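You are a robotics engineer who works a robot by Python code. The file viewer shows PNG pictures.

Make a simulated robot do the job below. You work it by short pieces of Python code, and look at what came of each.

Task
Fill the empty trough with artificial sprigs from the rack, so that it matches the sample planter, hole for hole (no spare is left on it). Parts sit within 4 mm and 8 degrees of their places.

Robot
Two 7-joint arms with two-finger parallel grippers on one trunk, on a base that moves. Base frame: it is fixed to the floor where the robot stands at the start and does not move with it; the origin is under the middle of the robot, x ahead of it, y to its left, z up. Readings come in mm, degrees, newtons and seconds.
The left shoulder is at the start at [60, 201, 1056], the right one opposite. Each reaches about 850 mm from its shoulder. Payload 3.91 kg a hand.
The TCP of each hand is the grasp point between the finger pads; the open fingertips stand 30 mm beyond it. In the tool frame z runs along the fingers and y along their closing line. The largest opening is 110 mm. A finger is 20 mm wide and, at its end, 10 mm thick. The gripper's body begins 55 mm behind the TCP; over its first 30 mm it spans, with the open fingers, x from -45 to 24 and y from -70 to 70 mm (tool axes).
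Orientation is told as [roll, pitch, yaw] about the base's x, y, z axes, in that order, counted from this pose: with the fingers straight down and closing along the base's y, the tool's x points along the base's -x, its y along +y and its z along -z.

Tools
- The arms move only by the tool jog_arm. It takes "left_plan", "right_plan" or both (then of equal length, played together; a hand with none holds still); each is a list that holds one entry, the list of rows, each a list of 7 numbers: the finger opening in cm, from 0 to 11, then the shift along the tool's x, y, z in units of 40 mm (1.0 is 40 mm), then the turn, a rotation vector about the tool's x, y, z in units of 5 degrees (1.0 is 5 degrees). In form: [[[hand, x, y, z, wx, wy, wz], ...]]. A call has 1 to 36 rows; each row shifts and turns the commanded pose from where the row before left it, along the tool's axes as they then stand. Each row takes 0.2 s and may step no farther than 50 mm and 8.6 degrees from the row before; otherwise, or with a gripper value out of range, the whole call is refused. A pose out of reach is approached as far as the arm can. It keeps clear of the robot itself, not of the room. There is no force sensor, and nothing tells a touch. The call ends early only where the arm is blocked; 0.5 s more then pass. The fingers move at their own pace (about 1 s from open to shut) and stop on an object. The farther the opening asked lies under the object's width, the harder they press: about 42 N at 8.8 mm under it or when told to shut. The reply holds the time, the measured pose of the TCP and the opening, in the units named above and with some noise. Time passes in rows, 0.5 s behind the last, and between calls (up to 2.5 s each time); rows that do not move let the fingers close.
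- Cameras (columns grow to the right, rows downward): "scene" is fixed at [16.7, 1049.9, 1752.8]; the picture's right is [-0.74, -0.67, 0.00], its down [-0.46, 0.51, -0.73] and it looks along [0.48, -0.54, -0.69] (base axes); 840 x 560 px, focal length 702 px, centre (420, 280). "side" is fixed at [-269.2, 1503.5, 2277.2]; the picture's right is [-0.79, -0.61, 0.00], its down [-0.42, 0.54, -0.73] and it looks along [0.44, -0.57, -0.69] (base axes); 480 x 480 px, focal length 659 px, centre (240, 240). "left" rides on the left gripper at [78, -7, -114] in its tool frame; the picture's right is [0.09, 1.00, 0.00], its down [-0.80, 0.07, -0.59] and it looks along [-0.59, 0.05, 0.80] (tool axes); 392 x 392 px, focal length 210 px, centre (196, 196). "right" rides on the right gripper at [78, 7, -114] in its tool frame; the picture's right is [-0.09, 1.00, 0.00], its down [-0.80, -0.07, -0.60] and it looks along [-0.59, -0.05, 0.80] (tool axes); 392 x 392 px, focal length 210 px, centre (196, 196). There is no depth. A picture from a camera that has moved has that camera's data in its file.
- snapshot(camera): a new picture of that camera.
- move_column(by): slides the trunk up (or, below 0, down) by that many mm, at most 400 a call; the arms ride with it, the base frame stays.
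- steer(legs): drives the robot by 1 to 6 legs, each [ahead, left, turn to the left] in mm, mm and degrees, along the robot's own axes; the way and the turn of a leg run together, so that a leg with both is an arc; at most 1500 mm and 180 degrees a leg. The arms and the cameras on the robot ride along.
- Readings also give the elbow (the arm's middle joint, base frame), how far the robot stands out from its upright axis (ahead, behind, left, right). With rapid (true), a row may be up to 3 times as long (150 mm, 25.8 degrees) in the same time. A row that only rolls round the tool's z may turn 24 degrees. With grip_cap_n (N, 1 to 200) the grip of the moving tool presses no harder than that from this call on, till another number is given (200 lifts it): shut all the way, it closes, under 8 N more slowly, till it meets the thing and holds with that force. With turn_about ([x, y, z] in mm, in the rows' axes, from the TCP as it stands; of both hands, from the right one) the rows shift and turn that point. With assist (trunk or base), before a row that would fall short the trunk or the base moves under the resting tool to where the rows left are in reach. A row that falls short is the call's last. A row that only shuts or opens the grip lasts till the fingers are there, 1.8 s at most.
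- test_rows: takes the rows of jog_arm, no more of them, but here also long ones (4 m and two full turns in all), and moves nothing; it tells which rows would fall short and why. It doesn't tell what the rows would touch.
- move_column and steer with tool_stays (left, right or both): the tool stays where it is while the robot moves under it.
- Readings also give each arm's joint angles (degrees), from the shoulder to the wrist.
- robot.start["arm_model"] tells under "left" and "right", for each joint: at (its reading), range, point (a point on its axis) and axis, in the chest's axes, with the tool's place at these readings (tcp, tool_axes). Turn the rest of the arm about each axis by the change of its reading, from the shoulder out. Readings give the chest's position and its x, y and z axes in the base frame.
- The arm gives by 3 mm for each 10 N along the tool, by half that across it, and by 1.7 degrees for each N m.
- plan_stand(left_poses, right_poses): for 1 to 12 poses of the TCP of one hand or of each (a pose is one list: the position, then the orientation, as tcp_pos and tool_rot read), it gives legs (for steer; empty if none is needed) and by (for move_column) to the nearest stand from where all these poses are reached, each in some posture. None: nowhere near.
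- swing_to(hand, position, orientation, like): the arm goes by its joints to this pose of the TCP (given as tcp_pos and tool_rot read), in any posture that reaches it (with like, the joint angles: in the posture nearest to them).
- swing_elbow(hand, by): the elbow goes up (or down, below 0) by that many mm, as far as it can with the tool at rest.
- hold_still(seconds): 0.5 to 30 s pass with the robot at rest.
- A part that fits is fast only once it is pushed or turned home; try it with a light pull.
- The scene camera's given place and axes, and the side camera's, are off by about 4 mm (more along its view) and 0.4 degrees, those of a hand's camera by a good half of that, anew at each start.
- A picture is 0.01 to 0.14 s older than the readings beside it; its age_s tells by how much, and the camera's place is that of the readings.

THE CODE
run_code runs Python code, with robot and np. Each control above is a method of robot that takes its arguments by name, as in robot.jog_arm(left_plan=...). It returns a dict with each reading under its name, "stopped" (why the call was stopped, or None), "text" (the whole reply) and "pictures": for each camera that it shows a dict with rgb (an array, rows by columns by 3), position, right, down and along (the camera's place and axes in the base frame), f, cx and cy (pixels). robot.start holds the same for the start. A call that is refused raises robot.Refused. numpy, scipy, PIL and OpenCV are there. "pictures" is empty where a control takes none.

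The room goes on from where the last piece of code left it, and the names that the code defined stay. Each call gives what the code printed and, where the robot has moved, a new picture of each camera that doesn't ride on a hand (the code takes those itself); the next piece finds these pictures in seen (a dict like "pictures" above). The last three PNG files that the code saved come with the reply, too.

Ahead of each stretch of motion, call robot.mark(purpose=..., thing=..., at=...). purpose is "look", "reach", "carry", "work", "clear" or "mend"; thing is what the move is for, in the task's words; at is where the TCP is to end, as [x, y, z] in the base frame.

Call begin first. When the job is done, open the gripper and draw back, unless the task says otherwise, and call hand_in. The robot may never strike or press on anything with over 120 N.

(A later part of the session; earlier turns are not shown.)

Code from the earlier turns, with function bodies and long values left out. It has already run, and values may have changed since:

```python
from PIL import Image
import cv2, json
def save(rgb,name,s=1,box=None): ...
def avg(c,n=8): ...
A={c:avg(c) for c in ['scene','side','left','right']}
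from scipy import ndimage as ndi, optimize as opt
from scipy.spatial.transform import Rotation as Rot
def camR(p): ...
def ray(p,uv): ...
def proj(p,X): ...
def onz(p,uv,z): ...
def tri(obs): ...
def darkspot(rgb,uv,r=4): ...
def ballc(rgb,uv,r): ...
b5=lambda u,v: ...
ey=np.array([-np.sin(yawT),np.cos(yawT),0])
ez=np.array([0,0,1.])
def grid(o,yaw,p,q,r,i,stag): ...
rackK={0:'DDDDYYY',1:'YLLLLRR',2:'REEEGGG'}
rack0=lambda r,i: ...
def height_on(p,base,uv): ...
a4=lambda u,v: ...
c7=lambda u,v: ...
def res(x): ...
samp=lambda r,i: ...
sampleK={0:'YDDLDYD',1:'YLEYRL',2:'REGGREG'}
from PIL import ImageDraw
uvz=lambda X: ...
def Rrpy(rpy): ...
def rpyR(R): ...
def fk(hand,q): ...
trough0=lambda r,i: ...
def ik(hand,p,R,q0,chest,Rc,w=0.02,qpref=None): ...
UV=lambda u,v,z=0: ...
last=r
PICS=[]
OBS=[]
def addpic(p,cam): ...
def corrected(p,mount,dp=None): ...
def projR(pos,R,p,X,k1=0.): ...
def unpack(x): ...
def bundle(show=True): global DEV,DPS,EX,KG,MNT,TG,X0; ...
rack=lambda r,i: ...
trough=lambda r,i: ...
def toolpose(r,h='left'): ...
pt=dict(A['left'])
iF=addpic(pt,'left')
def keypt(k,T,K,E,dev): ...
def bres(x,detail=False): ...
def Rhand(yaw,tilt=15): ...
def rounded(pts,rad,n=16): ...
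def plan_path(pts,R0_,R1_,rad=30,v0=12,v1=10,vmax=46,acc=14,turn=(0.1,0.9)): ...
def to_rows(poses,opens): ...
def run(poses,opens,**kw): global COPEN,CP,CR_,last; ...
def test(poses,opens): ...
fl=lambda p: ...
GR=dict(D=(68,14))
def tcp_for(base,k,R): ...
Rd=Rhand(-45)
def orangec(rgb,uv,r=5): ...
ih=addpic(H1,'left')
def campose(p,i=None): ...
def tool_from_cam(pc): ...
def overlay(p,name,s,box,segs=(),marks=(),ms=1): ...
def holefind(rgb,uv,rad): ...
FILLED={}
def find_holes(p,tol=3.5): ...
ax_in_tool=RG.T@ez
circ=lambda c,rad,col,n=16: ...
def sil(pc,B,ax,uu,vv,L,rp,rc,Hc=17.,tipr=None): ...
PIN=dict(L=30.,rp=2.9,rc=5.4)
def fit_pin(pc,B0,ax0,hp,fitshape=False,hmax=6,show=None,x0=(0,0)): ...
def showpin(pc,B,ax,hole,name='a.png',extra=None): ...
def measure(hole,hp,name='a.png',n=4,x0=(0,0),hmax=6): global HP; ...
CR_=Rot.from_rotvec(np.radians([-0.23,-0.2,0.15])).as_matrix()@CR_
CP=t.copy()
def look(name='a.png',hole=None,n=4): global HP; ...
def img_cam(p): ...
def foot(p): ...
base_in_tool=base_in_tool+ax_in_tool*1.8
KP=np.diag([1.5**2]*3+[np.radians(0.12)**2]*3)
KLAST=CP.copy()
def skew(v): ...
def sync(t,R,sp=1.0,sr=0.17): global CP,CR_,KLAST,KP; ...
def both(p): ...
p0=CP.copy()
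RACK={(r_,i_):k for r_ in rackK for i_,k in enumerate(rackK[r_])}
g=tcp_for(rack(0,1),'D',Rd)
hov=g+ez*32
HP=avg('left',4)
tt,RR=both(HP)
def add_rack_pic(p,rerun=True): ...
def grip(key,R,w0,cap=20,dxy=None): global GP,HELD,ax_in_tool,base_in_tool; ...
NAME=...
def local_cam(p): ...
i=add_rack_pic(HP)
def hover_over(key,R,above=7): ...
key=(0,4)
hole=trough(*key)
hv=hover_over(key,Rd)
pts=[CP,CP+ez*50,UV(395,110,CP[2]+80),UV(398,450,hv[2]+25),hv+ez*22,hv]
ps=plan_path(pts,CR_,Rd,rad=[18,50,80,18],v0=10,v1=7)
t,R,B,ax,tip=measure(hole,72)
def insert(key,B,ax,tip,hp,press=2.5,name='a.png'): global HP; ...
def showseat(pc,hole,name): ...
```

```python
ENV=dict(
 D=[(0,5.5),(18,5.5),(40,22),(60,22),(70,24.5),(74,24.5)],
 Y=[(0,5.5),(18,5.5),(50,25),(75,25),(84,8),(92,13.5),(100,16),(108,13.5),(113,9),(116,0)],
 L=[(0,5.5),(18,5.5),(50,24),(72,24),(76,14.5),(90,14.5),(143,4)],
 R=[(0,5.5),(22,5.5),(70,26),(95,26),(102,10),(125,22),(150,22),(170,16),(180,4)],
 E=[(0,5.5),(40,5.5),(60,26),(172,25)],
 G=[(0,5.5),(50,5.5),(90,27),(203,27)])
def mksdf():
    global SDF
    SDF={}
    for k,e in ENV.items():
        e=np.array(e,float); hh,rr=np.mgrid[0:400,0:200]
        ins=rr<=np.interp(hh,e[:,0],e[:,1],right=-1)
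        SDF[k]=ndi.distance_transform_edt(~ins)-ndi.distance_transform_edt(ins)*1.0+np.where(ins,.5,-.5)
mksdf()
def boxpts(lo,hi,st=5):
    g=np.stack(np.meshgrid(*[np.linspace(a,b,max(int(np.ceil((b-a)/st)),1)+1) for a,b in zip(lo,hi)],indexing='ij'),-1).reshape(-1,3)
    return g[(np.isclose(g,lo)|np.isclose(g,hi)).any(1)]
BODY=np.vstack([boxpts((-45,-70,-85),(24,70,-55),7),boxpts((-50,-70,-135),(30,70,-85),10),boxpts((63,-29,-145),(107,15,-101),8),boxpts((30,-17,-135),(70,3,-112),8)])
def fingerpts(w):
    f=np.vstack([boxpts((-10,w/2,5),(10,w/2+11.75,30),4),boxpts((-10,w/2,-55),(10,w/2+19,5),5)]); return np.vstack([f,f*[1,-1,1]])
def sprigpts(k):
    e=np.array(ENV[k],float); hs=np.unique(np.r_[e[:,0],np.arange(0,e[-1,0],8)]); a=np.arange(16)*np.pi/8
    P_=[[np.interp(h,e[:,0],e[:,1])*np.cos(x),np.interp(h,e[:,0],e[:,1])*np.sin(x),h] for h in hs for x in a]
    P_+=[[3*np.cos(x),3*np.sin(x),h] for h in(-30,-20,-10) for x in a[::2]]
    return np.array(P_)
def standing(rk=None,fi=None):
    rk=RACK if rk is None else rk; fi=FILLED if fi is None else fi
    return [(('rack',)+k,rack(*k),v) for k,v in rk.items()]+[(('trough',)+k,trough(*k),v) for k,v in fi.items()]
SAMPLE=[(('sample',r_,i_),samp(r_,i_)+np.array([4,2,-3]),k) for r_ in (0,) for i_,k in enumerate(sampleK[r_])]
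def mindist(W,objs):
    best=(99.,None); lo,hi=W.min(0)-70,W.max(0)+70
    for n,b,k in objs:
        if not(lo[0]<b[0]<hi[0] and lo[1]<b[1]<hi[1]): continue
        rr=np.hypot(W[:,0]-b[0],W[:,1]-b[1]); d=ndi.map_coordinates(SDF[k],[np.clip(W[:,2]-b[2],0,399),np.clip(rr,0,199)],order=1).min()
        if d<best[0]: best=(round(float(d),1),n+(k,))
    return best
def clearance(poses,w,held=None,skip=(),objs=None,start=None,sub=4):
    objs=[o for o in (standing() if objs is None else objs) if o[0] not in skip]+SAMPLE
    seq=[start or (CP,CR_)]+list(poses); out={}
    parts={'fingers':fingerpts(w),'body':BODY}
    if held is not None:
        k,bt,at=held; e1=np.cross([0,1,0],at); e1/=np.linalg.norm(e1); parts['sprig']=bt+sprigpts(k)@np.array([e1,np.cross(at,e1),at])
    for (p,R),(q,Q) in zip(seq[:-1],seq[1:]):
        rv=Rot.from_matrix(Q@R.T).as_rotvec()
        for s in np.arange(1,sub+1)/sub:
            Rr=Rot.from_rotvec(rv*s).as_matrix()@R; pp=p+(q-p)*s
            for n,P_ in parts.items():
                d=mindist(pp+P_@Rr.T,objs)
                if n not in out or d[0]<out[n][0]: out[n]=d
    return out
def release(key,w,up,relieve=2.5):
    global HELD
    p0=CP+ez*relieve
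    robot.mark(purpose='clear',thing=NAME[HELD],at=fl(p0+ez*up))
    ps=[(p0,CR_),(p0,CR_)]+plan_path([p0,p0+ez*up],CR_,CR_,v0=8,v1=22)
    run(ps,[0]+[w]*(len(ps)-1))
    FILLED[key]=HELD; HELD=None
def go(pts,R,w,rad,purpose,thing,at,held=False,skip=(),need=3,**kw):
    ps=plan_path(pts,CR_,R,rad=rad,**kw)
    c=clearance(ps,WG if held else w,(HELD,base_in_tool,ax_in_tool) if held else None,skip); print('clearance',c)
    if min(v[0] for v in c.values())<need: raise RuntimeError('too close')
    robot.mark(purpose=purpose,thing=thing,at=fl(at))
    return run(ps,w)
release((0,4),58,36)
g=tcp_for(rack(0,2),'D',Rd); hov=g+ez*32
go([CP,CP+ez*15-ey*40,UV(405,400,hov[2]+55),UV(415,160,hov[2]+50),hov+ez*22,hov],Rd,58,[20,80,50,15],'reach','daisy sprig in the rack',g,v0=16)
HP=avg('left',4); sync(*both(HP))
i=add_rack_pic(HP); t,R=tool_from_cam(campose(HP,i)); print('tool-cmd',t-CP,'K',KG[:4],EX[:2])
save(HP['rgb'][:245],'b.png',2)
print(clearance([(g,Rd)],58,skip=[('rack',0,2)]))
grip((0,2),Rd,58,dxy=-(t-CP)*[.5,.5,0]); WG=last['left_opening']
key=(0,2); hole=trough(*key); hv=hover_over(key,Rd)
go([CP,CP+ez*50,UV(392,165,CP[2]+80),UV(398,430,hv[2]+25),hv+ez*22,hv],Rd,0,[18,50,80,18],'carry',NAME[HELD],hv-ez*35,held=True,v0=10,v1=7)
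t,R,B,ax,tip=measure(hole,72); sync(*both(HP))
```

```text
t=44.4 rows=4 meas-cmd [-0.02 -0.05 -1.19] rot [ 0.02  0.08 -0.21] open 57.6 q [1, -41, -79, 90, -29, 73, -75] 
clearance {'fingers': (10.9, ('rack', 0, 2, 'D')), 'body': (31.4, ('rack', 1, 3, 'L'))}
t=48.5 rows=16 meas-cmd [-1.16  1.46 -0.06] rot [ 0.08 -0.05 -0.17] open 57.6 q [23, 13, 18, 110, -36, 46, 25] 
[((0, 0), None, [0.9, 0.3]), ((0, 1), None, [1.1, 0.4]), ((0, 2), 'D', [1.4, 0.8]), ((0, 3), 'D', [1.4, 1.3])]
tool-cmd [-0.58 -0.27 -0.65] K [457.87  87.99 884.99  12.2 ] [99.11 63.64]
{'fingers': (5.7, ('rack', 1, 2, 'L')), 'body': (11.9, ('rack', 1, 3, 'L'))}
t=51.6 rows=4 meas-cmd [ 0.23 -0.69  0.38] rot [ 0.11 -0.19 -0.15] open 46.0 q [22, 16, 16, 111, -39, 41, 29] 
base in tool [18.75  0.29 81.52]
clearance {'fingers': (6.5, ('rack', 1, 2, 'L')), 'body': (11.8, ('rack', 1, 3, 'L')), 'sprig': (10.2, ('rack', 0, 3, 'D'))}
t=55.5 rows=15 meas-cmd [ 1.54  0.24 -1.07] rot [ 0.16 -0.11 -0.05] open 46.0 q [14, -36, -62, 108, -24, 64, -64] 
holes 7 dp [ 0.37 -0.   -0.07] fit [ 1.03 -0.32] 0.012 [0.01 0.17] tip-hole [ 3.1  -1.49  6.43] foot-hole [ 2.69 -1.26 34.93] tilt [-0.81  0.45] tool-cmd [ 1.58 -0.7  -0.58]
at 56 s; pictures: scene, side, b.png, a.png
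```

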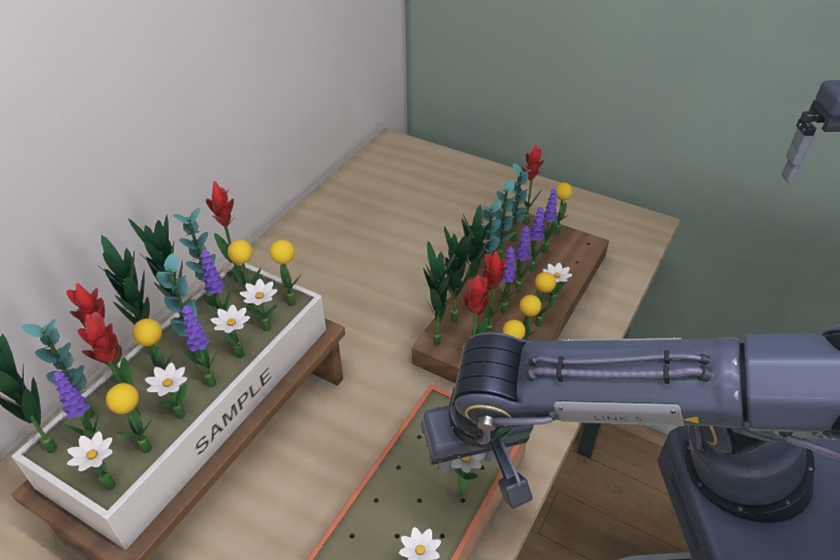

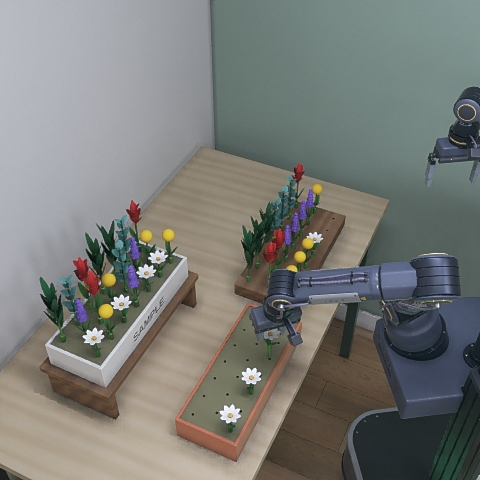

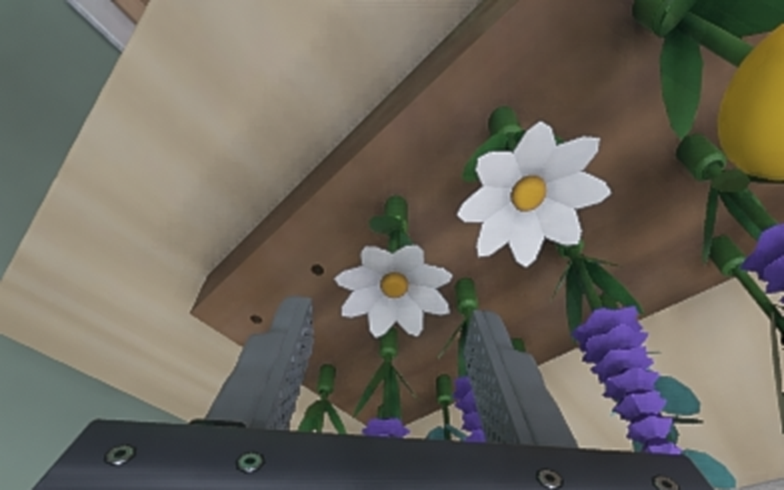

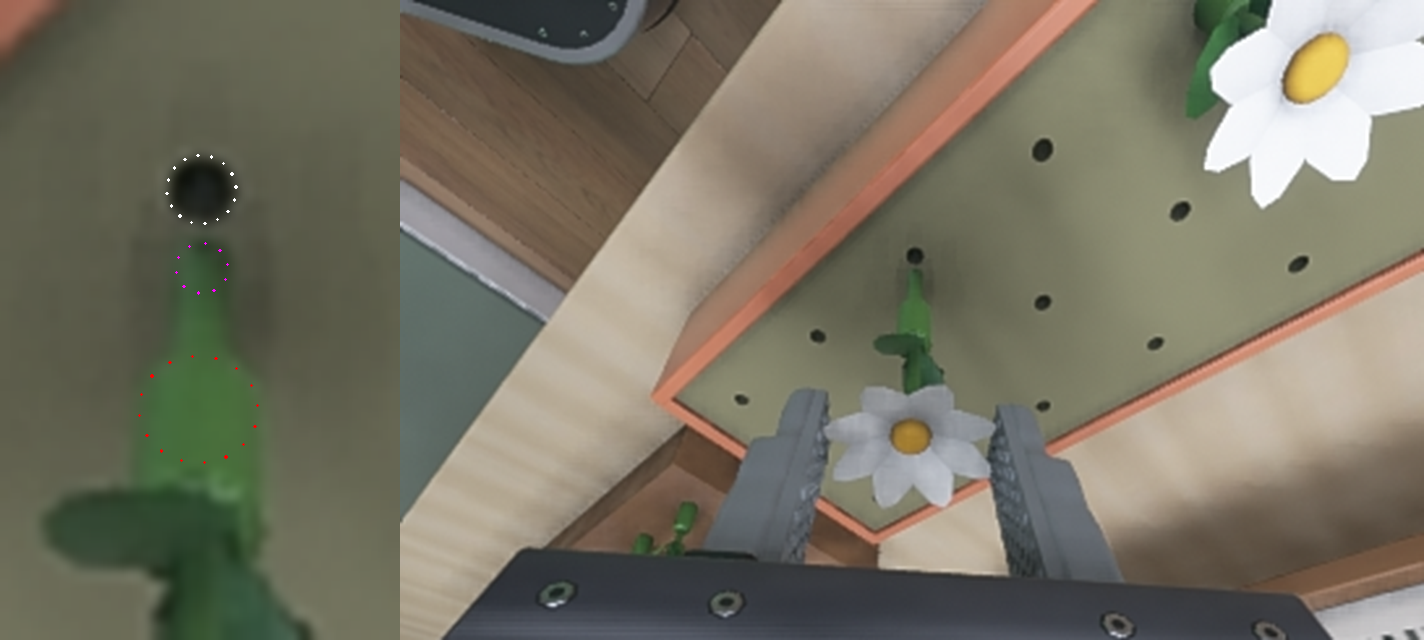

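```python
ZOFF=-0.8
base_in_tool=base_in_tool+ax_in_tool*ZOFF
t,R,B,ax,tip=measure(hole,72)
fz,ez_=insert(key,B,ax,tip,72,press=2.0,name='c.png')
assert abs(fz)<2.5 and ez_>0.8
_grip=grip
def grip(key,R,w0,cap=20,dxy=None):
    global base_in_tool,WG
    _grip(key,R,w0,cap,dxy); base_in_tool=base_in_tool+ax_in_tool*(884.2-KG[2]); WG=last['left_opening']
release((0,2),58,36)
g=tcp_for(rack(0,3),'D',Rd); hov=g+ez*32
go([CP,CP+ez*15-ey*40,UV(405,400,hov[2]+55),UV(420,215,hov[2]+55),hov+ez*25,hov],Rd,58,[20,80,50,15],'reach','daisy sprig in the rack',g,v0=16)
HP=avg('left',4); sync(*both(HP))
i=add_rack_pic(HP); t,R=tool_from_cam(campose(HP,i)); print('tool-cmd',t-CP,'K',KG[:4],EX[:2])
save(HP['rgb'][:245],'b.png',2)
c=clearance([(g,Rd)],58,skip=[('rack',0,3)]); print(c); assert min(v[0] for v in c.values())>2
grip((0,3),Rd,58,dxy=-(t-CP)*[.5,.5,0])
key=(0,1); hole=trough(*key); R1=Rhand(-60); hv=hover_over(key,R1)
print(clearance([(hv-ez*35,R1)],58,start=(hv,R1)))
go([CP,CP+ez*50,UV(388,215,CP[2]+80),UV(398,430,hv[2]+22),hv+ez*20,hv],R1,0,[18,50,60,18],'carry',NAME[HELD],hv-ez*35,held=True,v0=10,v1=7,turn=(0.3,0.85))
t,R,B,ax,tip=measure(hole,72); sync(*both(HP))
```

```text
holes 7 dp [ 0.38  0.   -0.07] fit [ 1.42 -0.32] 0.012 [0.01 0.17] tip-hole [ 3.58 -1.76  5.63] foot-hole [ 3.04 -1.45 34.13] tilt [-1.09  0.61] tool-cmd [ 1.24 -0.65 -0.4 ]
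t=57.2 rows=7 meas-cmd [0.18 0.89 1.23] rot [ 0.17 -0.21 -0.01] open 46.0 q [10, -36, -69, 112, -26, 58, -64] 
seated? holes 6 tool-cmd [ 0.04 -1.03  1.44] foot-hole (no slip) [-0.8   0.   -0.16]
t=58.8 rows=4 meas-cmd [-0.62 -1.51 -1.47] rot [ 0.23 -0.13 -0.01] open 57.7 q [15, -36, -62, 109, -24, 64, -64] 
clearance {'fingers': (8.6, ('rack', 0, 4, 'Y')), 'body': (31.4, ('rack', 1, 4, 'L'))}
t=62.1 rows=12 meas-cmd [-1.7   0.8  -0.82] rot [ 0.24 -0.16 -0.02] open 57.7 q [25, 4, 11, 116, -29, 42, 13] 
[((0, 0), None, [-0.1, 0.2]), ((0, 1), None, [-0.2, 0.1]), ((0, 2), None, [-0.3, 0.3]), ((0, 3), 'D', [-0.5, 0.3]), ((0, 4), 'Y', [-0.0, -1.1])]
tool-cmd [-0.78 -0.2  -0.36] K [457.82  87.95 885.13  12.2 ] [98.88 63.59]
{'fingers': (5.2, ('rack', 0, 4, 'Y')), 'body': (11.5, ('rack', 1, 4, 'L'))}
t=64.7 rows=4 meas-cmd [-1.03  0.74 -0.85] rot [ 0.   0.  -0.2] open 46.2 q [26, 8, 10, 119, -32, 36, 16] 
base in tool [17.7  -0.28 81.08]
{'fingers': (12.1, ('trough', 0, 2, 'D')), 'body': (56.7, ('trough', 0, 2, 'D'))}
clearance {'fingers': (5.0, ('rack', 0, 4, 'Y')), 'body': (11.8, ('rack', 1, 4, 'L')), 'sprig': (10.1, ('trough', 0, 2, 'D'))}
t=68.3 rows=13 meas-cmd [-0.58  0.04  0.28] rot [-0.07 -0.07  0.2 ] open 46.1 q [12, -37, -55, 114, -25, 66, -68] 
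holes 4 dp [-0.16 -0.43  1.  ] fit [ 1.1  -0.61] 0.012 [0.01 0.16] tip-hole [ 0.21 -3.23  6.93] foot-hole [-0.03 -2.79 35.42] tilt [-0.48  0.89] tool-cmd [-0.72 -1.64 -0.09]
at 68 s; pictures: scene, side, c.png, b.png, a.png
```

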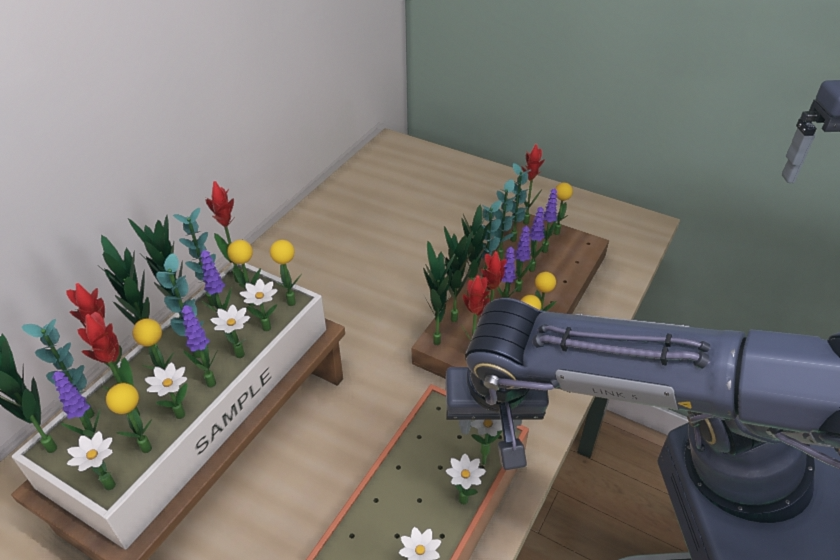

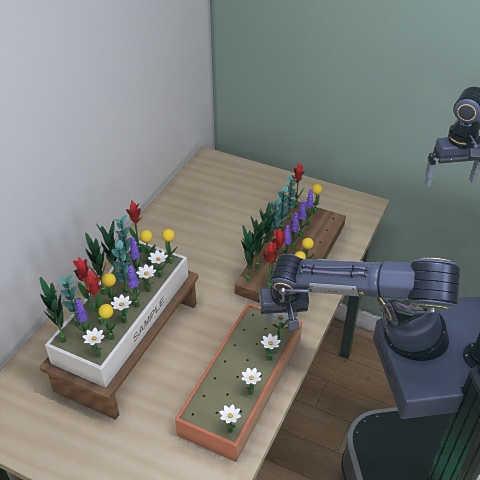

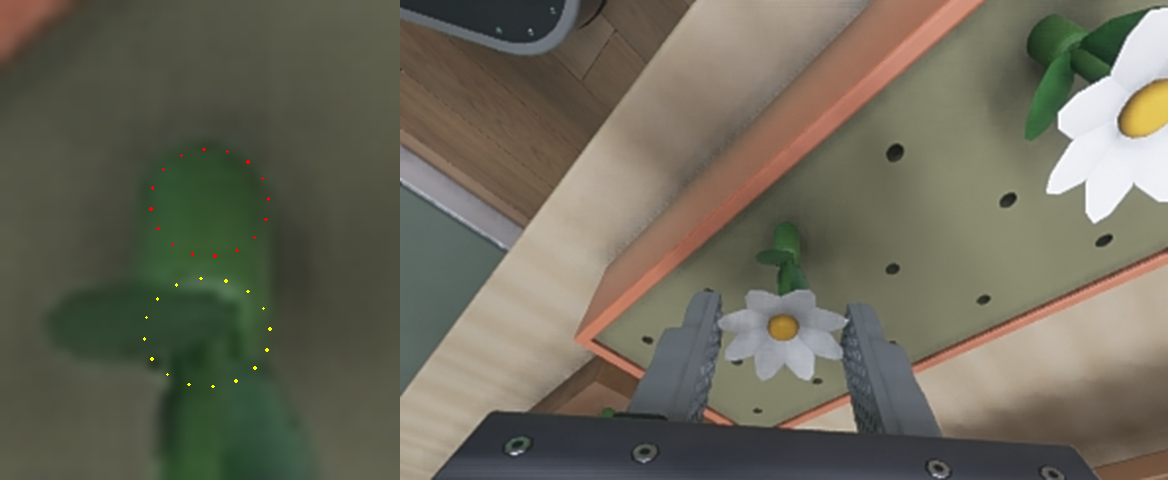

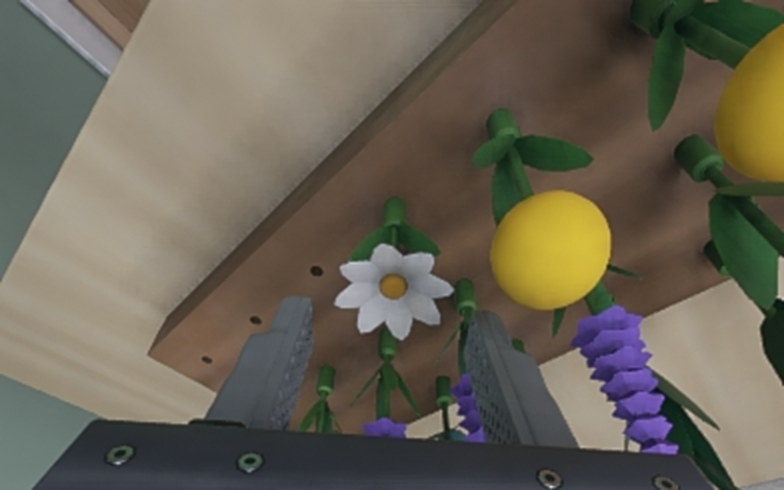

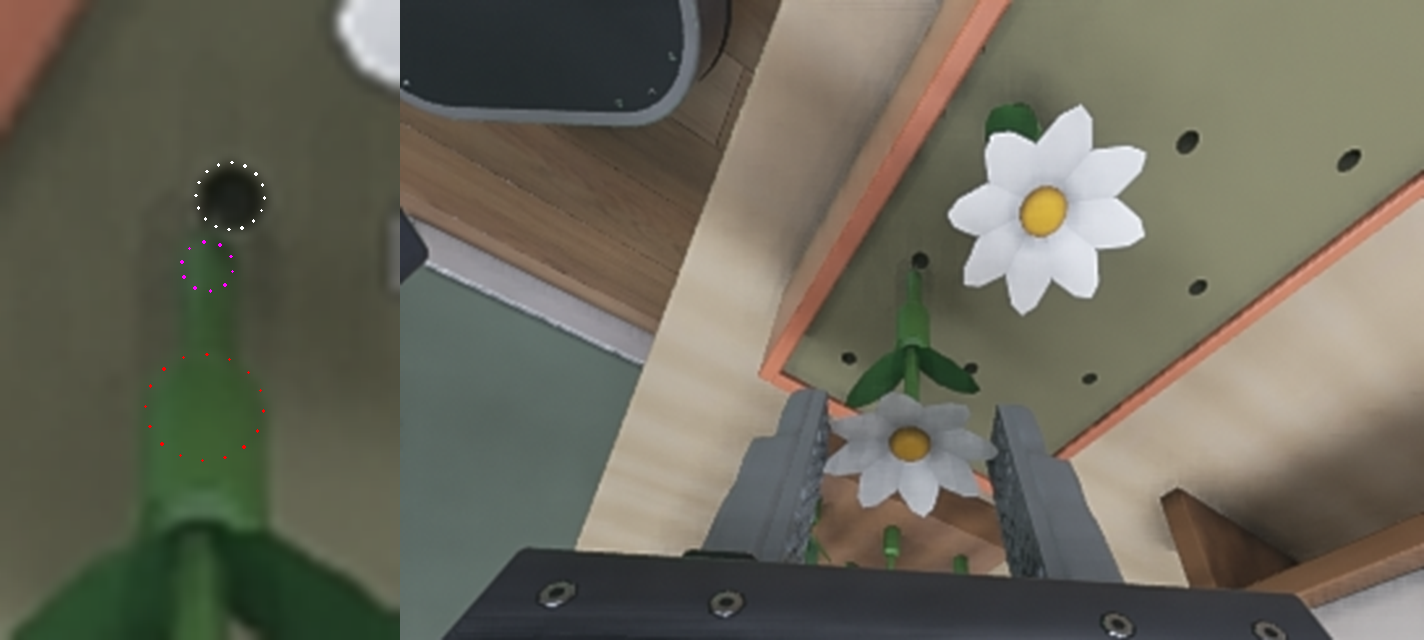

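```python
pc,hs,dp=img_cam(HP); t,R=tool_from_cam(pc); bt=base_in_tool*[1,0,1]; at=ax_in_tool*[1,0,1]
print(fit_pin(pc,t+R@bt,R@at,72,True)[2:])
PIN.update(L=27.2,rp=2.55,rc=5.5)
t,R,B,ax,tip=measure(hole,72)
fz,ez_=insert(key,B,ax,tip,72,press=2.0,name='c.png')
```

```text
(array([ 1.48, -0.62, 29.91,  2.51,  5.57]), np.float64(0.011907344961720944), array([0.01, 0.17]))
holes 4 dp [-0.15 -0.44  1.  ] fit [ 0.8 -0.6] 0.014 [0.01 0.16] tip-hole [-0.08 -2.92  8.22] foot-hole [-0.23 -2.58 35.42] tilt [-0.31  0.72] tool-cmd [-0.57 -1.52  0.  ]
t=69.9 rows=7 meas-cmd [ 1.15 -0.11  1.99] rot [-0.16 -0.26  0.1 ] open 46.1 q [8, -36, -63, 116, -27, 59, -69] 
seated? holes 3 tool-cmd [ 0.33 -1.72  1.75] foot-hole (no slip) [ 1.12 -0.37 -0.25]
at 70 s; pictures: scene, side, a.png, c.png
```

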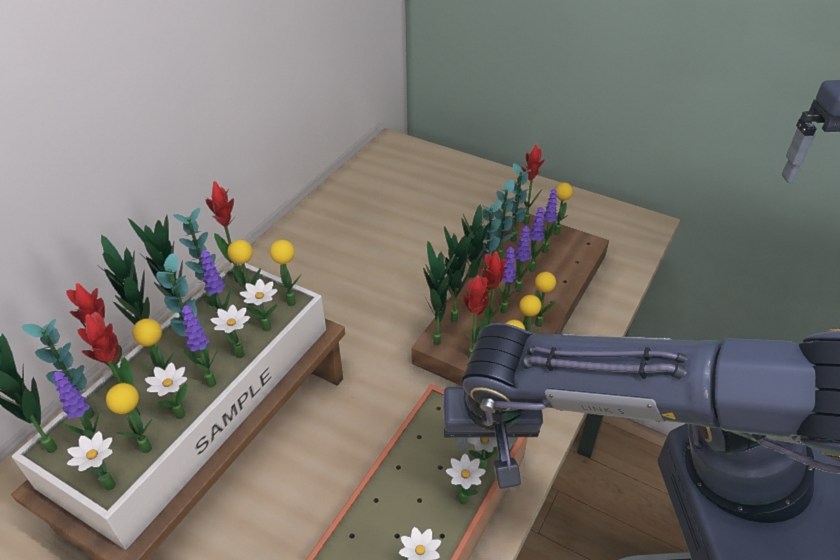

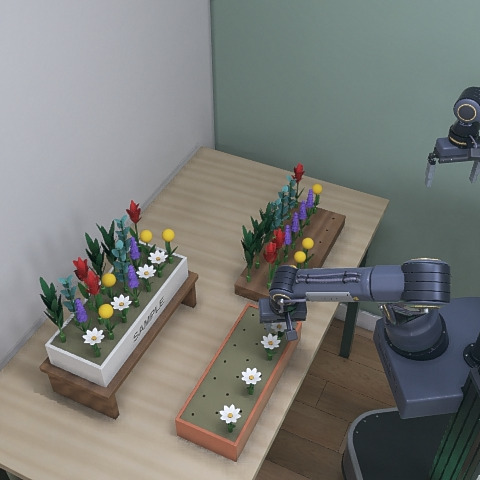

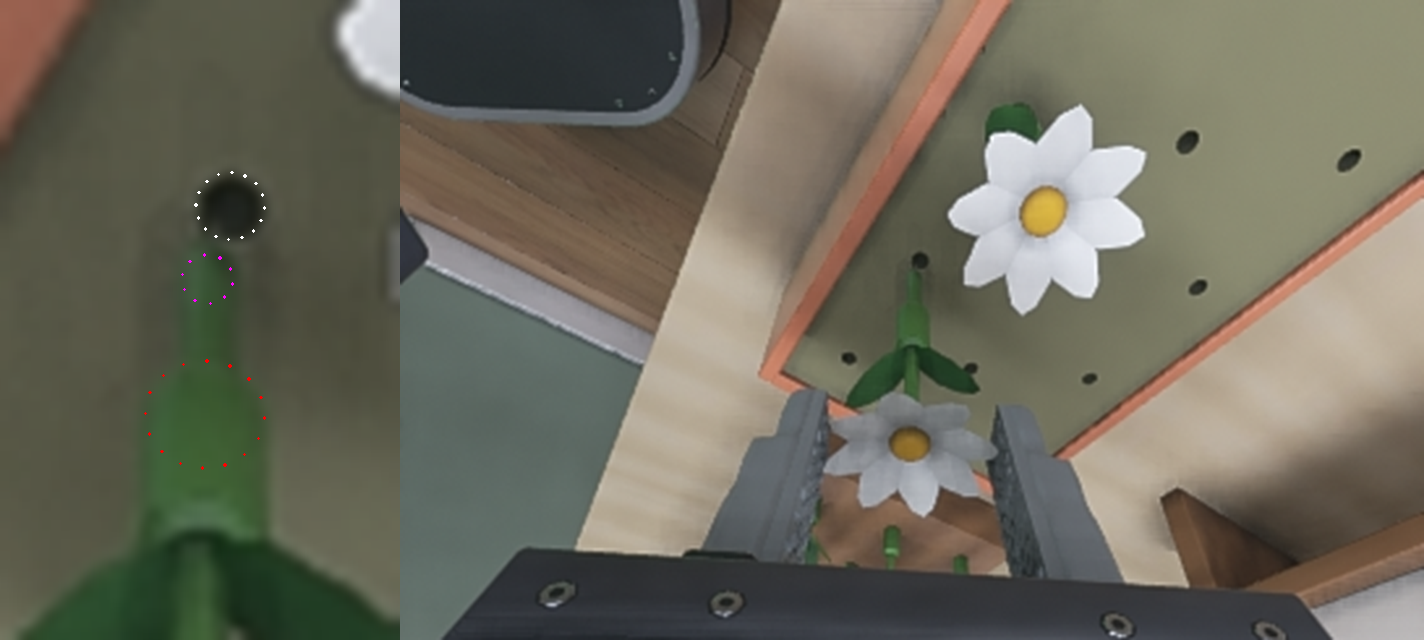

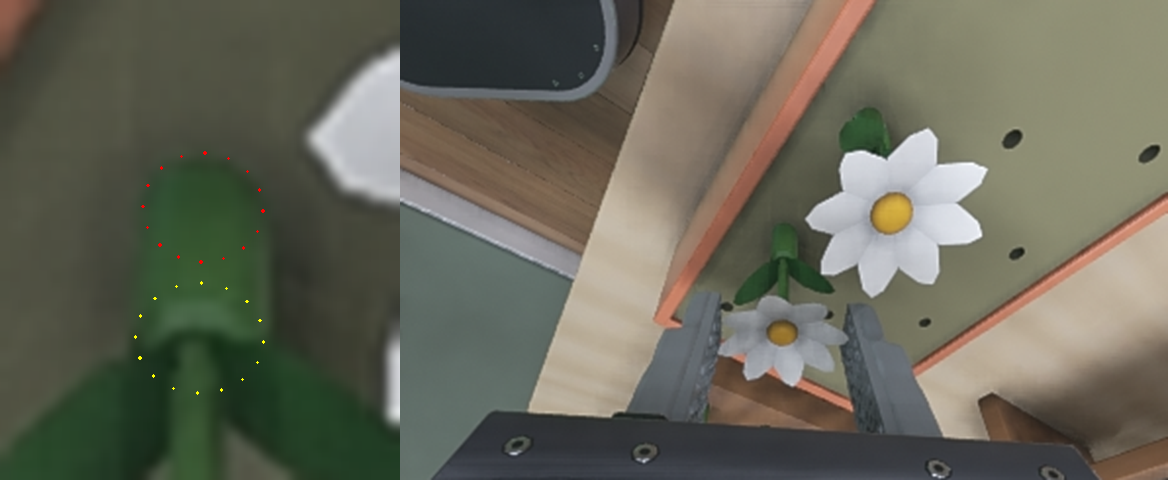

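```python
PIN.update(L=28.5,rp=2.55,rc=5.5)
GR.update(Y=(99,16),L=(82,18),R=(137,10),E=(128,0),G=(158,0))
W0=dict(D=58,Y=41,L=39,R=53,E=58,G=60); TILT=dict(D=15,Y=15,L=15,R=15,E=8,G=8)
def visible(key,k,R,objs):
    b=trough(*key)+ez*35; p=tcp_for(b,k,R); cam=p+R@np.array([78,-7,-114.]); m=99
    for h in(-35,0):
        X=b+ez*h; W=X+np.linspace(0,1,50)[:,None]*(cam-X); m=min(m,mindist(W,objs)[0])
    return m
def scan(where,key,k,rk,fi,yaws,tilt=None):
    out=[]; b=rack(*key) if where=='rack' else trough(*key)
    objs=[o for o in standing(rk,fi) if o[0]!=(where,)+key]
    for y in yaws:
        R=Rhand(y,TILT[k] if tilt is None else tilt); g=tcp_for(b,k,R)
        c=clearance([(g,R)],W0[k],objs=objs,start=(g+ez*80,R),sub=8)
        s=f"{min(v[0] for v in c.values()):.0f}"
        if where=='trough': s+='' if visible(key,k,R,objs)>3 else 'x'
        out.append(f'{s:>4}')
    print(k,where[:2],key,''.join(out))
yaws=list(range(-120,151,15)); print(' '*11,''.join(f'{y:>4}' for y in yaws))
rk=dict(RACK); fi=dict(FILLED); fi[(0,1)]='D'
SEQ=[((0,4),(0,5)),((0,5),(1,3)),((0,6),(1,0)),((1,0),(0,0)),((1,1),(1,5)),((1,2),(0,3)),((1,3),(1,1)),
     ((2,1),(2,5)),((2,2),(1,2)),((2,3),(2,1)),((1,6),(1,4)),((1,5),(2,4)),((2,0),(2,0)),((2,4),(2,6)),((2,5),(2,3)),((2,6),(2,2))]
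for a,b in SEQ:
    k=rk[a]; assert sampleK[b[0]][b[1]]==k
    scan('rack',a,k,rk,fi,yaws); scan('trough',b,k,rk,fi,yaws); del rk[a]; fi[b]=k
```

```text
-120-105 -90 -75 -60 -45 -30 -15   0  15  30  45  60  75  90 105 120 135 150
Y ra (0, 4)    4   9   0 -12  -3   2   4   4   7   8  10  14  13  12  12   8   4   1  -3
Y tr (0, 5)   18 22x 27x 22x  18  13   9   8   8   8   9  13  18 22x 27x 22x  18  13   9
Y ra (0, 5)  -12  -9  -8 -12  -3   2   4   4   7   8  10   6   1  -2  -7  -9 -12 -15 -19
Y tr (1, 3)    8   8   9  13  20 26x 31x 26x  20  14   9   8   8  10  12  14  18  22  27
Y ra (0, 6)  -12  -9  -8  -2   1   6  14  20  22  10   4   2  -3 -12  -7  -9 -12 -15 -19
Y tr (1, 0)    8   8   9  13  20 26x 31x 26x  20  14   9   8   8  10  12  14  18  22  27
Y ra (1, 0)  -12  -9  -8 -11  -8  -3   1   5  10  10  11   6   1  -2  -7  -9 -12 -15  -8
Y tr (0, 0)   19 12x  4x  1x   4   5   6   8   8  10  12  14  16  11   6   5   4   1   4
L ra (1, 1)  -22 -19 -17 -20 -12  -9 -10  -6   4   2  -4  -6 -10 -17 -16 -19 -22 -23 -15
L tr (1, 5)    1  -0  -2  -2  -0 -1x  1x  7x  14  8x  2x -0x   1  -1  -1  -1  -0  -2  -2
L ra (1, 2)  -27 -19 -17 -20 -12  -9 -10  -6   4  -5 -10  -9 -12 -20 -16 -19 -22 -23 -15
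L tr (0, 3)   11  7x  1x -1x  -0  -2  -2  -2   0  -2  -2   4  10  3x -2x -2x  -0  -1  -2
L ra (1, 3)  -27 -19 -23 -22 -14 -11 -14  -8   4  -5 -10  -9 -12 -20 -16 -19 -22 -23 -15
L tr (1, 1)    1  -0  -1  -1   1 -0x -2x -3x  -1 -2x  0x -0x   1 -1x -1x -0x   1  -1  -1
E ra (2, 1)    7   7   8   7   7   1 -10 -16 -14 -14  -6   3  10  13  15  14  10   3  -6
E tr (2, 5)    1  -0  10  20  29  36  38  36  29  20  11   0   1   0   4  12  21  29  38
E ra (2, 2)    7   7   8   7   7   1 -10 -16 -14 -14  -6   3  12  16  16  16  12   3  -6
E tr (1, 2)    1  -0  10  20  21  12   3  -0  -0  -2  -0   0   1   0   4  12  18   9  -0
E ra (2, 3)   -9  -4  -1  -3  -8 -17 -24 -22 -20 -19 -17 -15 -12  -6  -4  -6 -12 -15 -17
E tr (2, 1)    1  -0  -0  -2   0   0   7  14   7   7  10   0   1   0   4  -0   0  -2   0
R ra (1, 6)  -16 -13 -11 -11  -5   2  -2  -8  -8 -10  -4  -3  -8 -11 -11 -13 -16 -10 -10
R tr (1, 4)    4  -4-13x -16 -14-14x -8x  -0   6   6   8   9   8 -0x -8x -15 -14 -16 -13
R ra (1, 5)  -16 -13 -11 -11  -8  -3   1   6  10   6   1  -3  -8 -11 -11 -13 -16 -10 -10
R tr (2, 4) -12x-13x -7x  4x  3x -4x-13x-17x -15-15x -9x -13 -12 -12  -6   2   8  -1  -9
R ra (2, 0)   99  99  99  99  99  99  99  99  99  99  99  99  99  99  99  99  99  99  99
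R tr (2, 0)   3x  9x 14x 11x   3 -4x-13x -17 -15 -15  -9  -1   8   9  10  16   8  -1  -9
G ra (2, 4)    6   6   6   6   6  -1 -12 -18 -16 -17  -9   1  10  12  13  11  10   1  -8
G tr (2, 6)    9  17   9   6   7   0 -10 -18 -18 -18  -8   2 11x 19x 16x  8x   7   2  -8
G ra (2, 5)    6   6   6   6   6  -1 -12 -18 -16 -17  -9   1  10  14  15  14  10   1  -8
G tr (2, 3)   9x  0x-10x-18x -18 -18  -8 -13-13x-13x -7x  3x  11   2  -8 -18 -18 -18 -10
G ra (2, 6)   58  67  52  41  43  48  66  64  57  59  64  60  57  99  80  93  86  86  76
G tr (2, 2) -18x-18x -8x  2x  5x -3x-14x-22x -20 -21 -12 -18-18x-18x-10x  0x   7  -2 -12
at 70 s; pictures: none, as the robot has not moved
```

```python
ptc=corrected(pt,MNT['left'],DPS[iF])
def onx(uv,x):
    o,d=ray(ptc,uv); return o+d*(x-o[0])/d[0]
print('left finger',[onx((60+u/10,130+v/10),9).round(1).tolist() for u,v in [(470,158),(435,180),(330,322),(210,343),(60,520),(0,578)]])
print('right finger',[onx((255+u/10,140+v/10),9).round(1).tolist() for u,v in [(265,182),(400,370),(510,400),(630,570),(700,650),(880,872)]])
print('rail',[onx(np.array(uv)/4,23).round(1).tolist() for uv in [(190,840),(40,1005),(1375,912),(1508,1080),(0,1085),(1568,1170)]])
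# lavender outline
p=PICS[ih][1]; pc=campose(p,ih)
def outline(b,k):
    e=np.array(ENV[k],float); return [m for h,r_ in e if h>20 for m in circ(b+ez*h,r_,(255,255,0),24)]
im1=overlay(pc,None,5,(250,110,392,250),[],outline(rack(1,2),'L'),1.2)
sc=corrected(A['scene'],MNT['scene'])
im2=overlay(sc,None,700/120,(470,135,620,255),[],outline(rack(1,1),'L')+outline(rack(2,0),'R')+outline(rack(2,1),'E'),1)
Image.fromarray(np.hstack([np.array(im1),np.array(im2)])).save('a.png')
def sideview(p,b,s=4,hr=(0,215),w=40):
    """picture rectified on the upright plane through the sprig that faces the camera"""
    f=(b-p['position'])*[1,1,0]; f/=np.linalg.norm(f); sd=np.cross(f,ez)
    hh,xx=np.mgrid[hr[1]:hr[0]:-1/s,-w:w:1/s]; uv=(proj(p,b+xx[...,None]*sd+hh[...,None]*ez)-.5).astype(np.float32)
    im=cv2.remap(np.asarray(p['rgb'],np.float32),uv[...,0],uv[...,1],cv2.INTER_CUBIC); im=np.clip(255*(np.clip(im,0,255)/255)**0.75,0,255).astype(np.uint8)
    im=Image.fromarray(im); d=ImageDraw.Draw(im)
    for h in range(20,hr[1],20): y=(hr[1]-h)*s; d.line([(0,y),(12,y)],fill='white'); d.text((14,y-6),str(h),fill='white',font_size=13)
    for x in(-30,-20,-10,0,10,20,30):
        for h in range(10,hr[1],10): d.point(((x+w)*s,(hr[1]-h)*s),fill='white')
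    return np.array(im)
sp=lambda r_,i_: samp(r_,i_)
Image.fromarray(np.hstack([sideview(A['scene'],sp(0,3)),sideview(A['scene'],sp(1,4)),sideview(A['scene'],sp(2,0)),sideview(A['scene'],sp(2,5)),sideview(A['scene'],sp(2,1)),sideview(A['scene'],sp(2,3))])).save('b.png')
```

```text
left finger [[9.0, -66.0, 30.9], [9.0, -67.2, 26.8], [9.0, -66.2, 5.1], [9.0, -72.1, 1.4], [9.0, -71.5, -18.7], [9.0, -71.8, -24.3]]
right finger [[9.0, 66.1, 32.9], [9.0, 66.0, 5.1], [9.0, 72.4, 2.2], [9.0, 71.5, -16.5], [9.0, 72.0, -23.9], [9.0, 72.3, -41.2]]
rail [[23.0, -55.7, -57.0], [23.0, -56.2, -75.5], [23.0, 56.2, -56.9], [23.0, 56.3, -75.5], [23.0, -54.3, -82.0], [23.0, 55.4, -83.0]]
at 70 s; pictures: a.png, b.png
```

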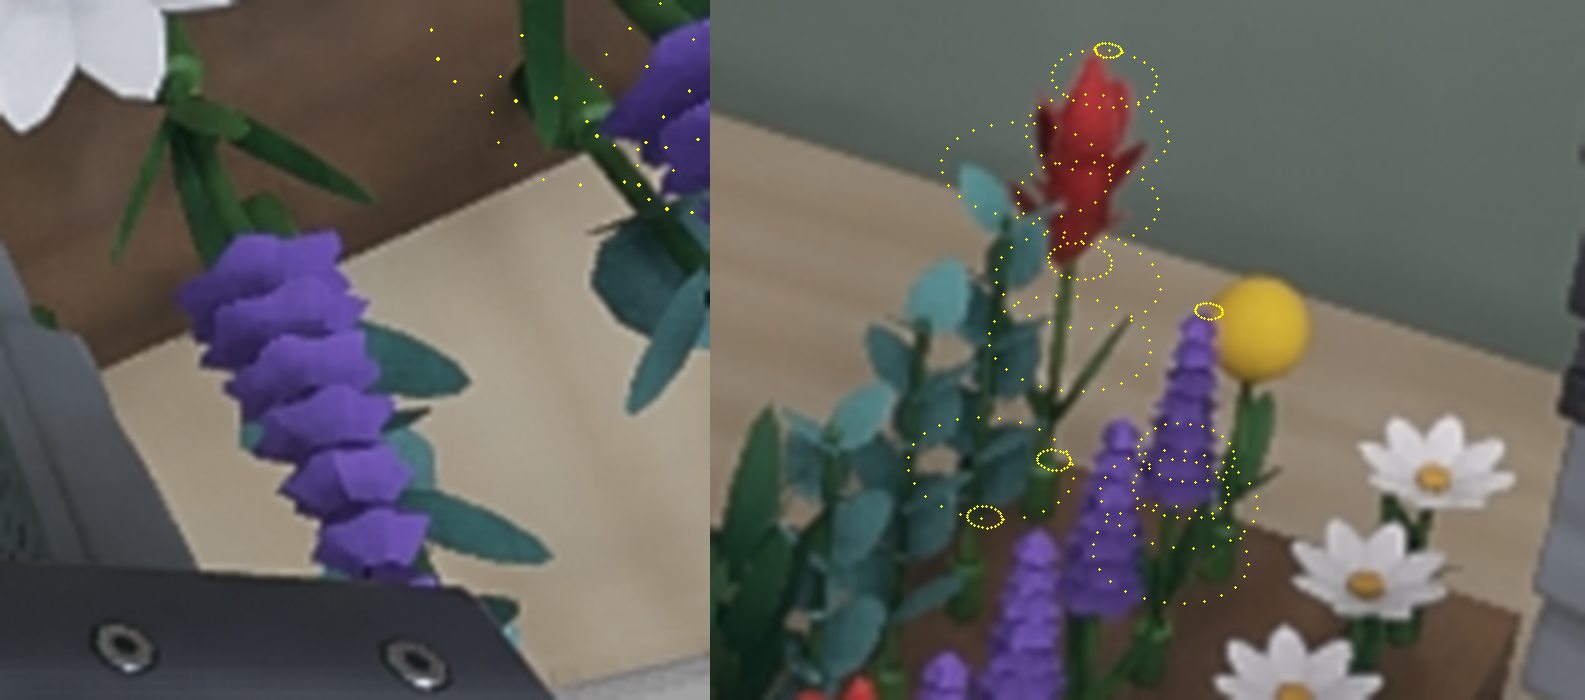

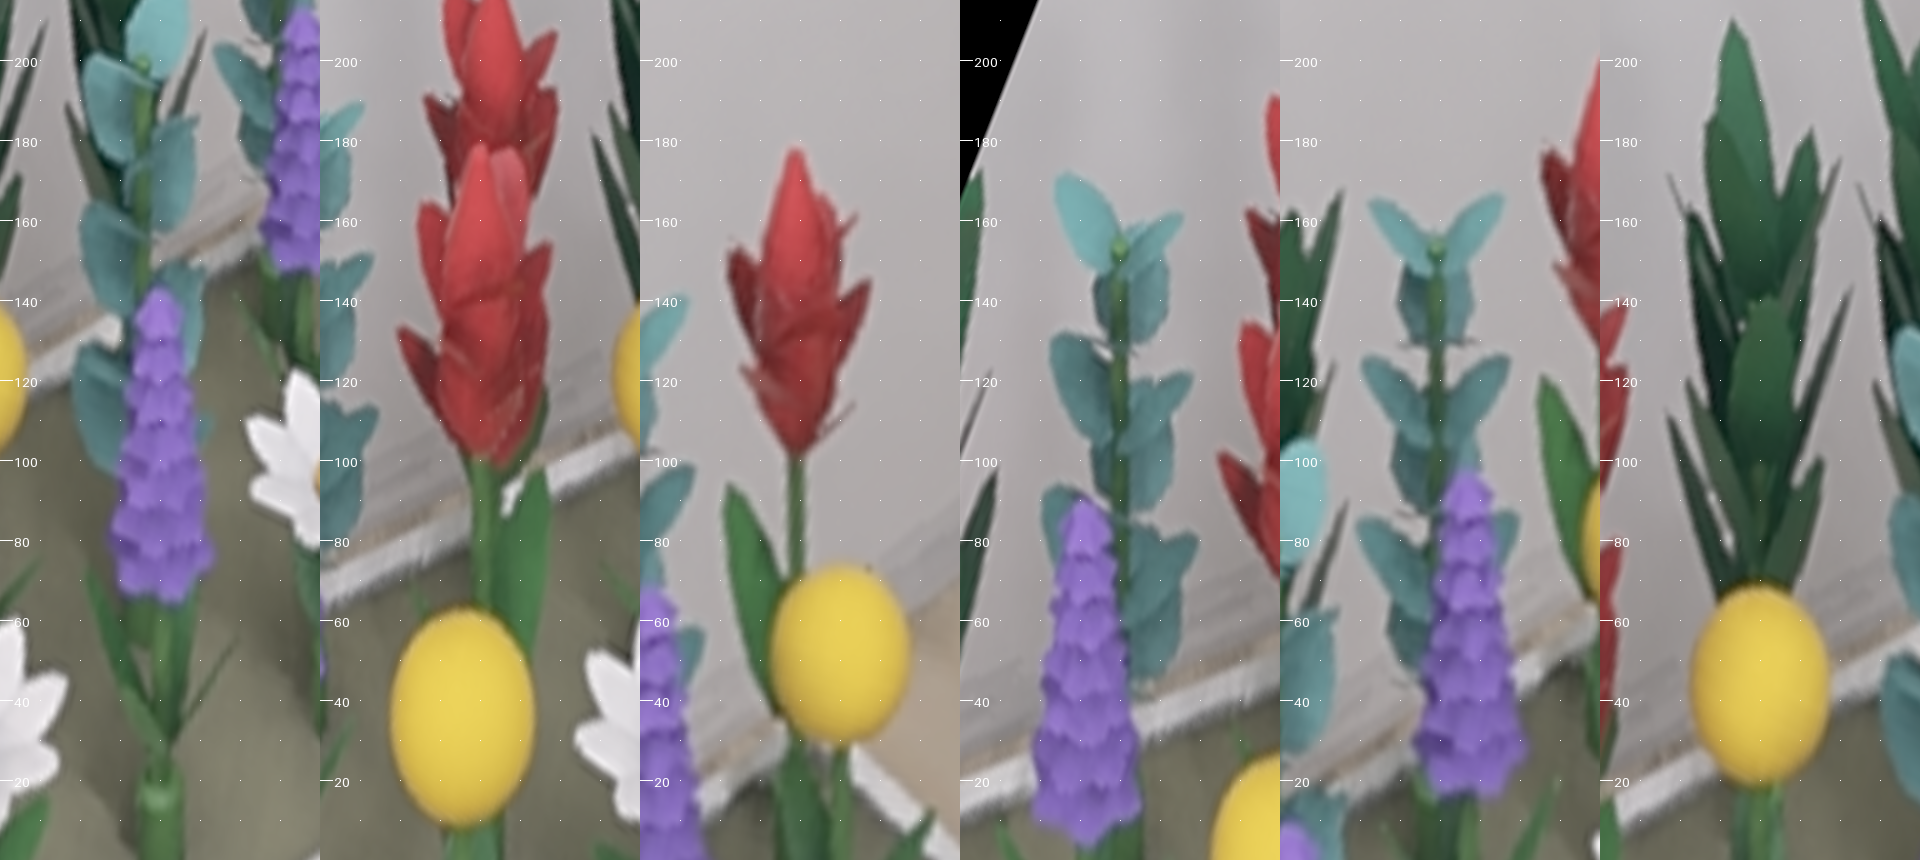

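```python
ENV.update(
 Y=[(0,5.5),(18,5.5),(50,23),(72,23),(84,8),(91,13.5),(99,16),(107,13.5),(112,9),(115,0)],
 L=[(0,5.5),(18,5.5),(50,21),(68,21),(73,13.5),(82,13.5),(138,5.5),(144,2)],
 R=[(0,5.5),(22,5.5),(60,22),(92,22),(100,8),(120,20),(155,20),(168,14),(179,2)],
 E=[(0,5.5),(35,5.5),(55,20.5),(168,20)],
 G=[(0,5.5),(45,5.5),(85,25),(202,26)]); mksdf()
BODY=np.vstack([boxpts((-45,-62,-85),(24,62,-55),7),boxpts((-50,-66,-135),(30,66,-85),10),boxpts((63,-29,-145),(107,15,-101),8),boxpts((30,-17,-135),(70,3,-112),8)])
def fingerpts(w):
    f=np.vstack([boxpts((-10,w/2,5),(10,w/2+11.5,30),4),boxpts((-10,w/2,-55),(10,w/2+17,5),5)]); return np.vstack([f,f*[1,-1,1]])
GR.update(Y=(99,17),L=(80,21),R=(140,10),E=(135,5),G=(160,5))
W0=dict(D=58,Y=41,L=36,R=49,E=49,G=58); TILT=dict(D=15,Y=15,L=15,R=15,E=10,G=10)
print(' '*11,''.join(f'{y:>4}' for y in yaws))
rk=dict(RACK); fi=dict(FILLED); fi[(0,1)]='D'
SEQ=[((1,1),(1,5)),((1,2),(0,3)),((1,3),(1,1)),((0,4),(0,5)),((0,5),(1,3)),((0,6),(0,0)),((1,0),(1,0)),
     ((2,1),(2,5)),((2,2),(2,1)),((1,6),(2,4)),((1,5),(2,0)),((2,6),(2,6)),((2,5),(2,3)),((2,4),(2,2)),((2,3),(1,2)),((2,0),(1,4))]
for a,b in SEQ:
    k=rk[a]; assert sampleK[b[0]][b[1]]==k
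    scan('rack',a,k,rk,fi,yaws); scan('trough',b,k,rk,fi,yaws); del rk[a]; fi[b]=k
```

```text
-120-105 -90 -75 -60 -45 -30 -15   0  15  30  45  60  75  90 105 120 135 150
L ra (1, 1)  -18 -14 -11  -8  -5  -0   0   3   7   6   5  -0  -5  -8 -11 -14 -18 -18 -11
L tr (1, 5)    2   1   3   8  15 21x 26x 21x  15   8   3   1   2   1   1   5  12  18  23
L ra (1, 2)  -25 -14 -11  -8  -5  -0   0   3   9   4   0  -0  -5  -8 -11 -14 -18 -18 -11
L tr (0, 3)   12 18x 23x 18x  12   5   0   0   2   0   0   5  12 18x 23x 18x  12   5   0
L ra (1, 3)  -25 -14 -20 -15  -8  -5  -7  -2   9   4   0  -0  -5  -8 -11 -14 -18 -18 -11
L tr (1, 1)    2   1   1   1   2  1x  3x  8x  15  8x  3x  1x   2   1   1   1   2   1   1
Y ra (0, 4)    6  12   1  -3   7  11   9   7  10  10  10  15  15  15  15  12  12  10   6
Y tr (0, 5)   18 13x  8x  7x  10   9  10   9   9   9  10  14  18 15x 10x  9x  10   7   8
Y ra (0, 5)   -9  -7  -5  -3   3  10   9   7  10  10  10  11   4  -0  -4  -7  -9 -11 -17
Y tr (1, 3)   10   9  10   9  10  7x  8x 13x  19 14x 10x   9   9  11   8   7  10   9  10
Y ra (0, 6)   -9  -7  -5  -0   3  10  18  24  26  15  12  11   4  -2  -4  -7  -9 -11 -17
Y tr (0, 0)   20 26x 31x 26x  20  14  10   9   9  11  13  15  18  23  28  23  18  15  13
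Y ra (1, 0)   -9  -7  -5  -6   1   6   9  12  20  24  18  11   4  -0  -4  -7  -9 -11  -4
Y tr (1, 0)   10  9x  6x   6   7  4x  6x  6x   9  9x 10x   9   9  11   5   4   7   6   6
E ra (2, 1)   15  22  22  22  16   6  -2  -4  -2  -4  -1   8  17  23  24  23  17   8  -1
E tr (2, 5)    8   7  13  23  32  38 45x  39  32  23  13   7   8   8  10  16  25  32  39
E ra (2, 2)   15  18  18  18  16   6  -2  -4  -2  -3   2   8  17  24  31  24  17   9   2
E tr (2, 1)    8   7   7   7   7   7 12x  20  29  23  13   7   8   8  10   7   7   7   8
R ra (1, 6)  -11  -7  -5  -6  -2   4   2  -2  -2  -4  -1   3  -2  -6  -6  -7 -11  -7  -6
R tr (2, 4)   10 17x 14x 14x  10   2  -7  -8  -6  -6 -2x   4  13  20  17  13  13   4  -2
R ra (1, 5)  -11  -7  -5  -6  -2   2   7  10  15  10   7   3  -2  -6  -6  -7 -11  -7  -6
R tr (2, 0)   10 13x 17x 17x  10   2 -7x  -8  -6  -6  -2   4  13  14  14  19  13   4  -2
G ra (2, 6)   12  20  24  20  12   3  -6 -12 -12 -14 -10  -0   8  12  12  12   8   0 -10
G tr (2, 6)   14  19  10   8  10   5  -4  -8  -9 -10  -3   8  16 24x 17x 10x  10   8  -3
G ra (2, 5)   12  20  24  20  12   3  -6 -12 -12 -14 -10  -0   8  12  12  12   8   0 -10
G tr (2, 3)   18 22x 26x 26x  18  10  -0  -8  -7  -7  -5   5  14  22  26  22  14   5  -4
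G ra (2, 4)   15  13  15  16  17   8  -1  -7  -6  -7  -0  10  20  16  15  13  15  10  -0
G tr (2, 2)   4x 12x 10x  8x   4  -3 -12 -17 -16 -16 -10  -0   8 17x 17x 10x   9  -0 -10
E ra (2, 3)   37  40  47  57  65  68  66  58  48  40  37  38  37  38  42  50  58  65  60
E tr (1, 2)  -11 -13 -14 -12 -11 -12 -6x  -3  -2  -3  -6 -12 -11 -12-14x -13-11x-12x-14x
R ra (2, 0)   99  99  99  99  99  99  99  99  99  99  99  99  99  99  99  99  99  99  99
R tr (1, 4)  -6x  -6 -6x  -7  -6  -6 -2x   5  11   5  -2  -6  -6 -7x -4x -6x -6x -8x -6x
at 70 s; pictures: none, as the robot has not moved
```

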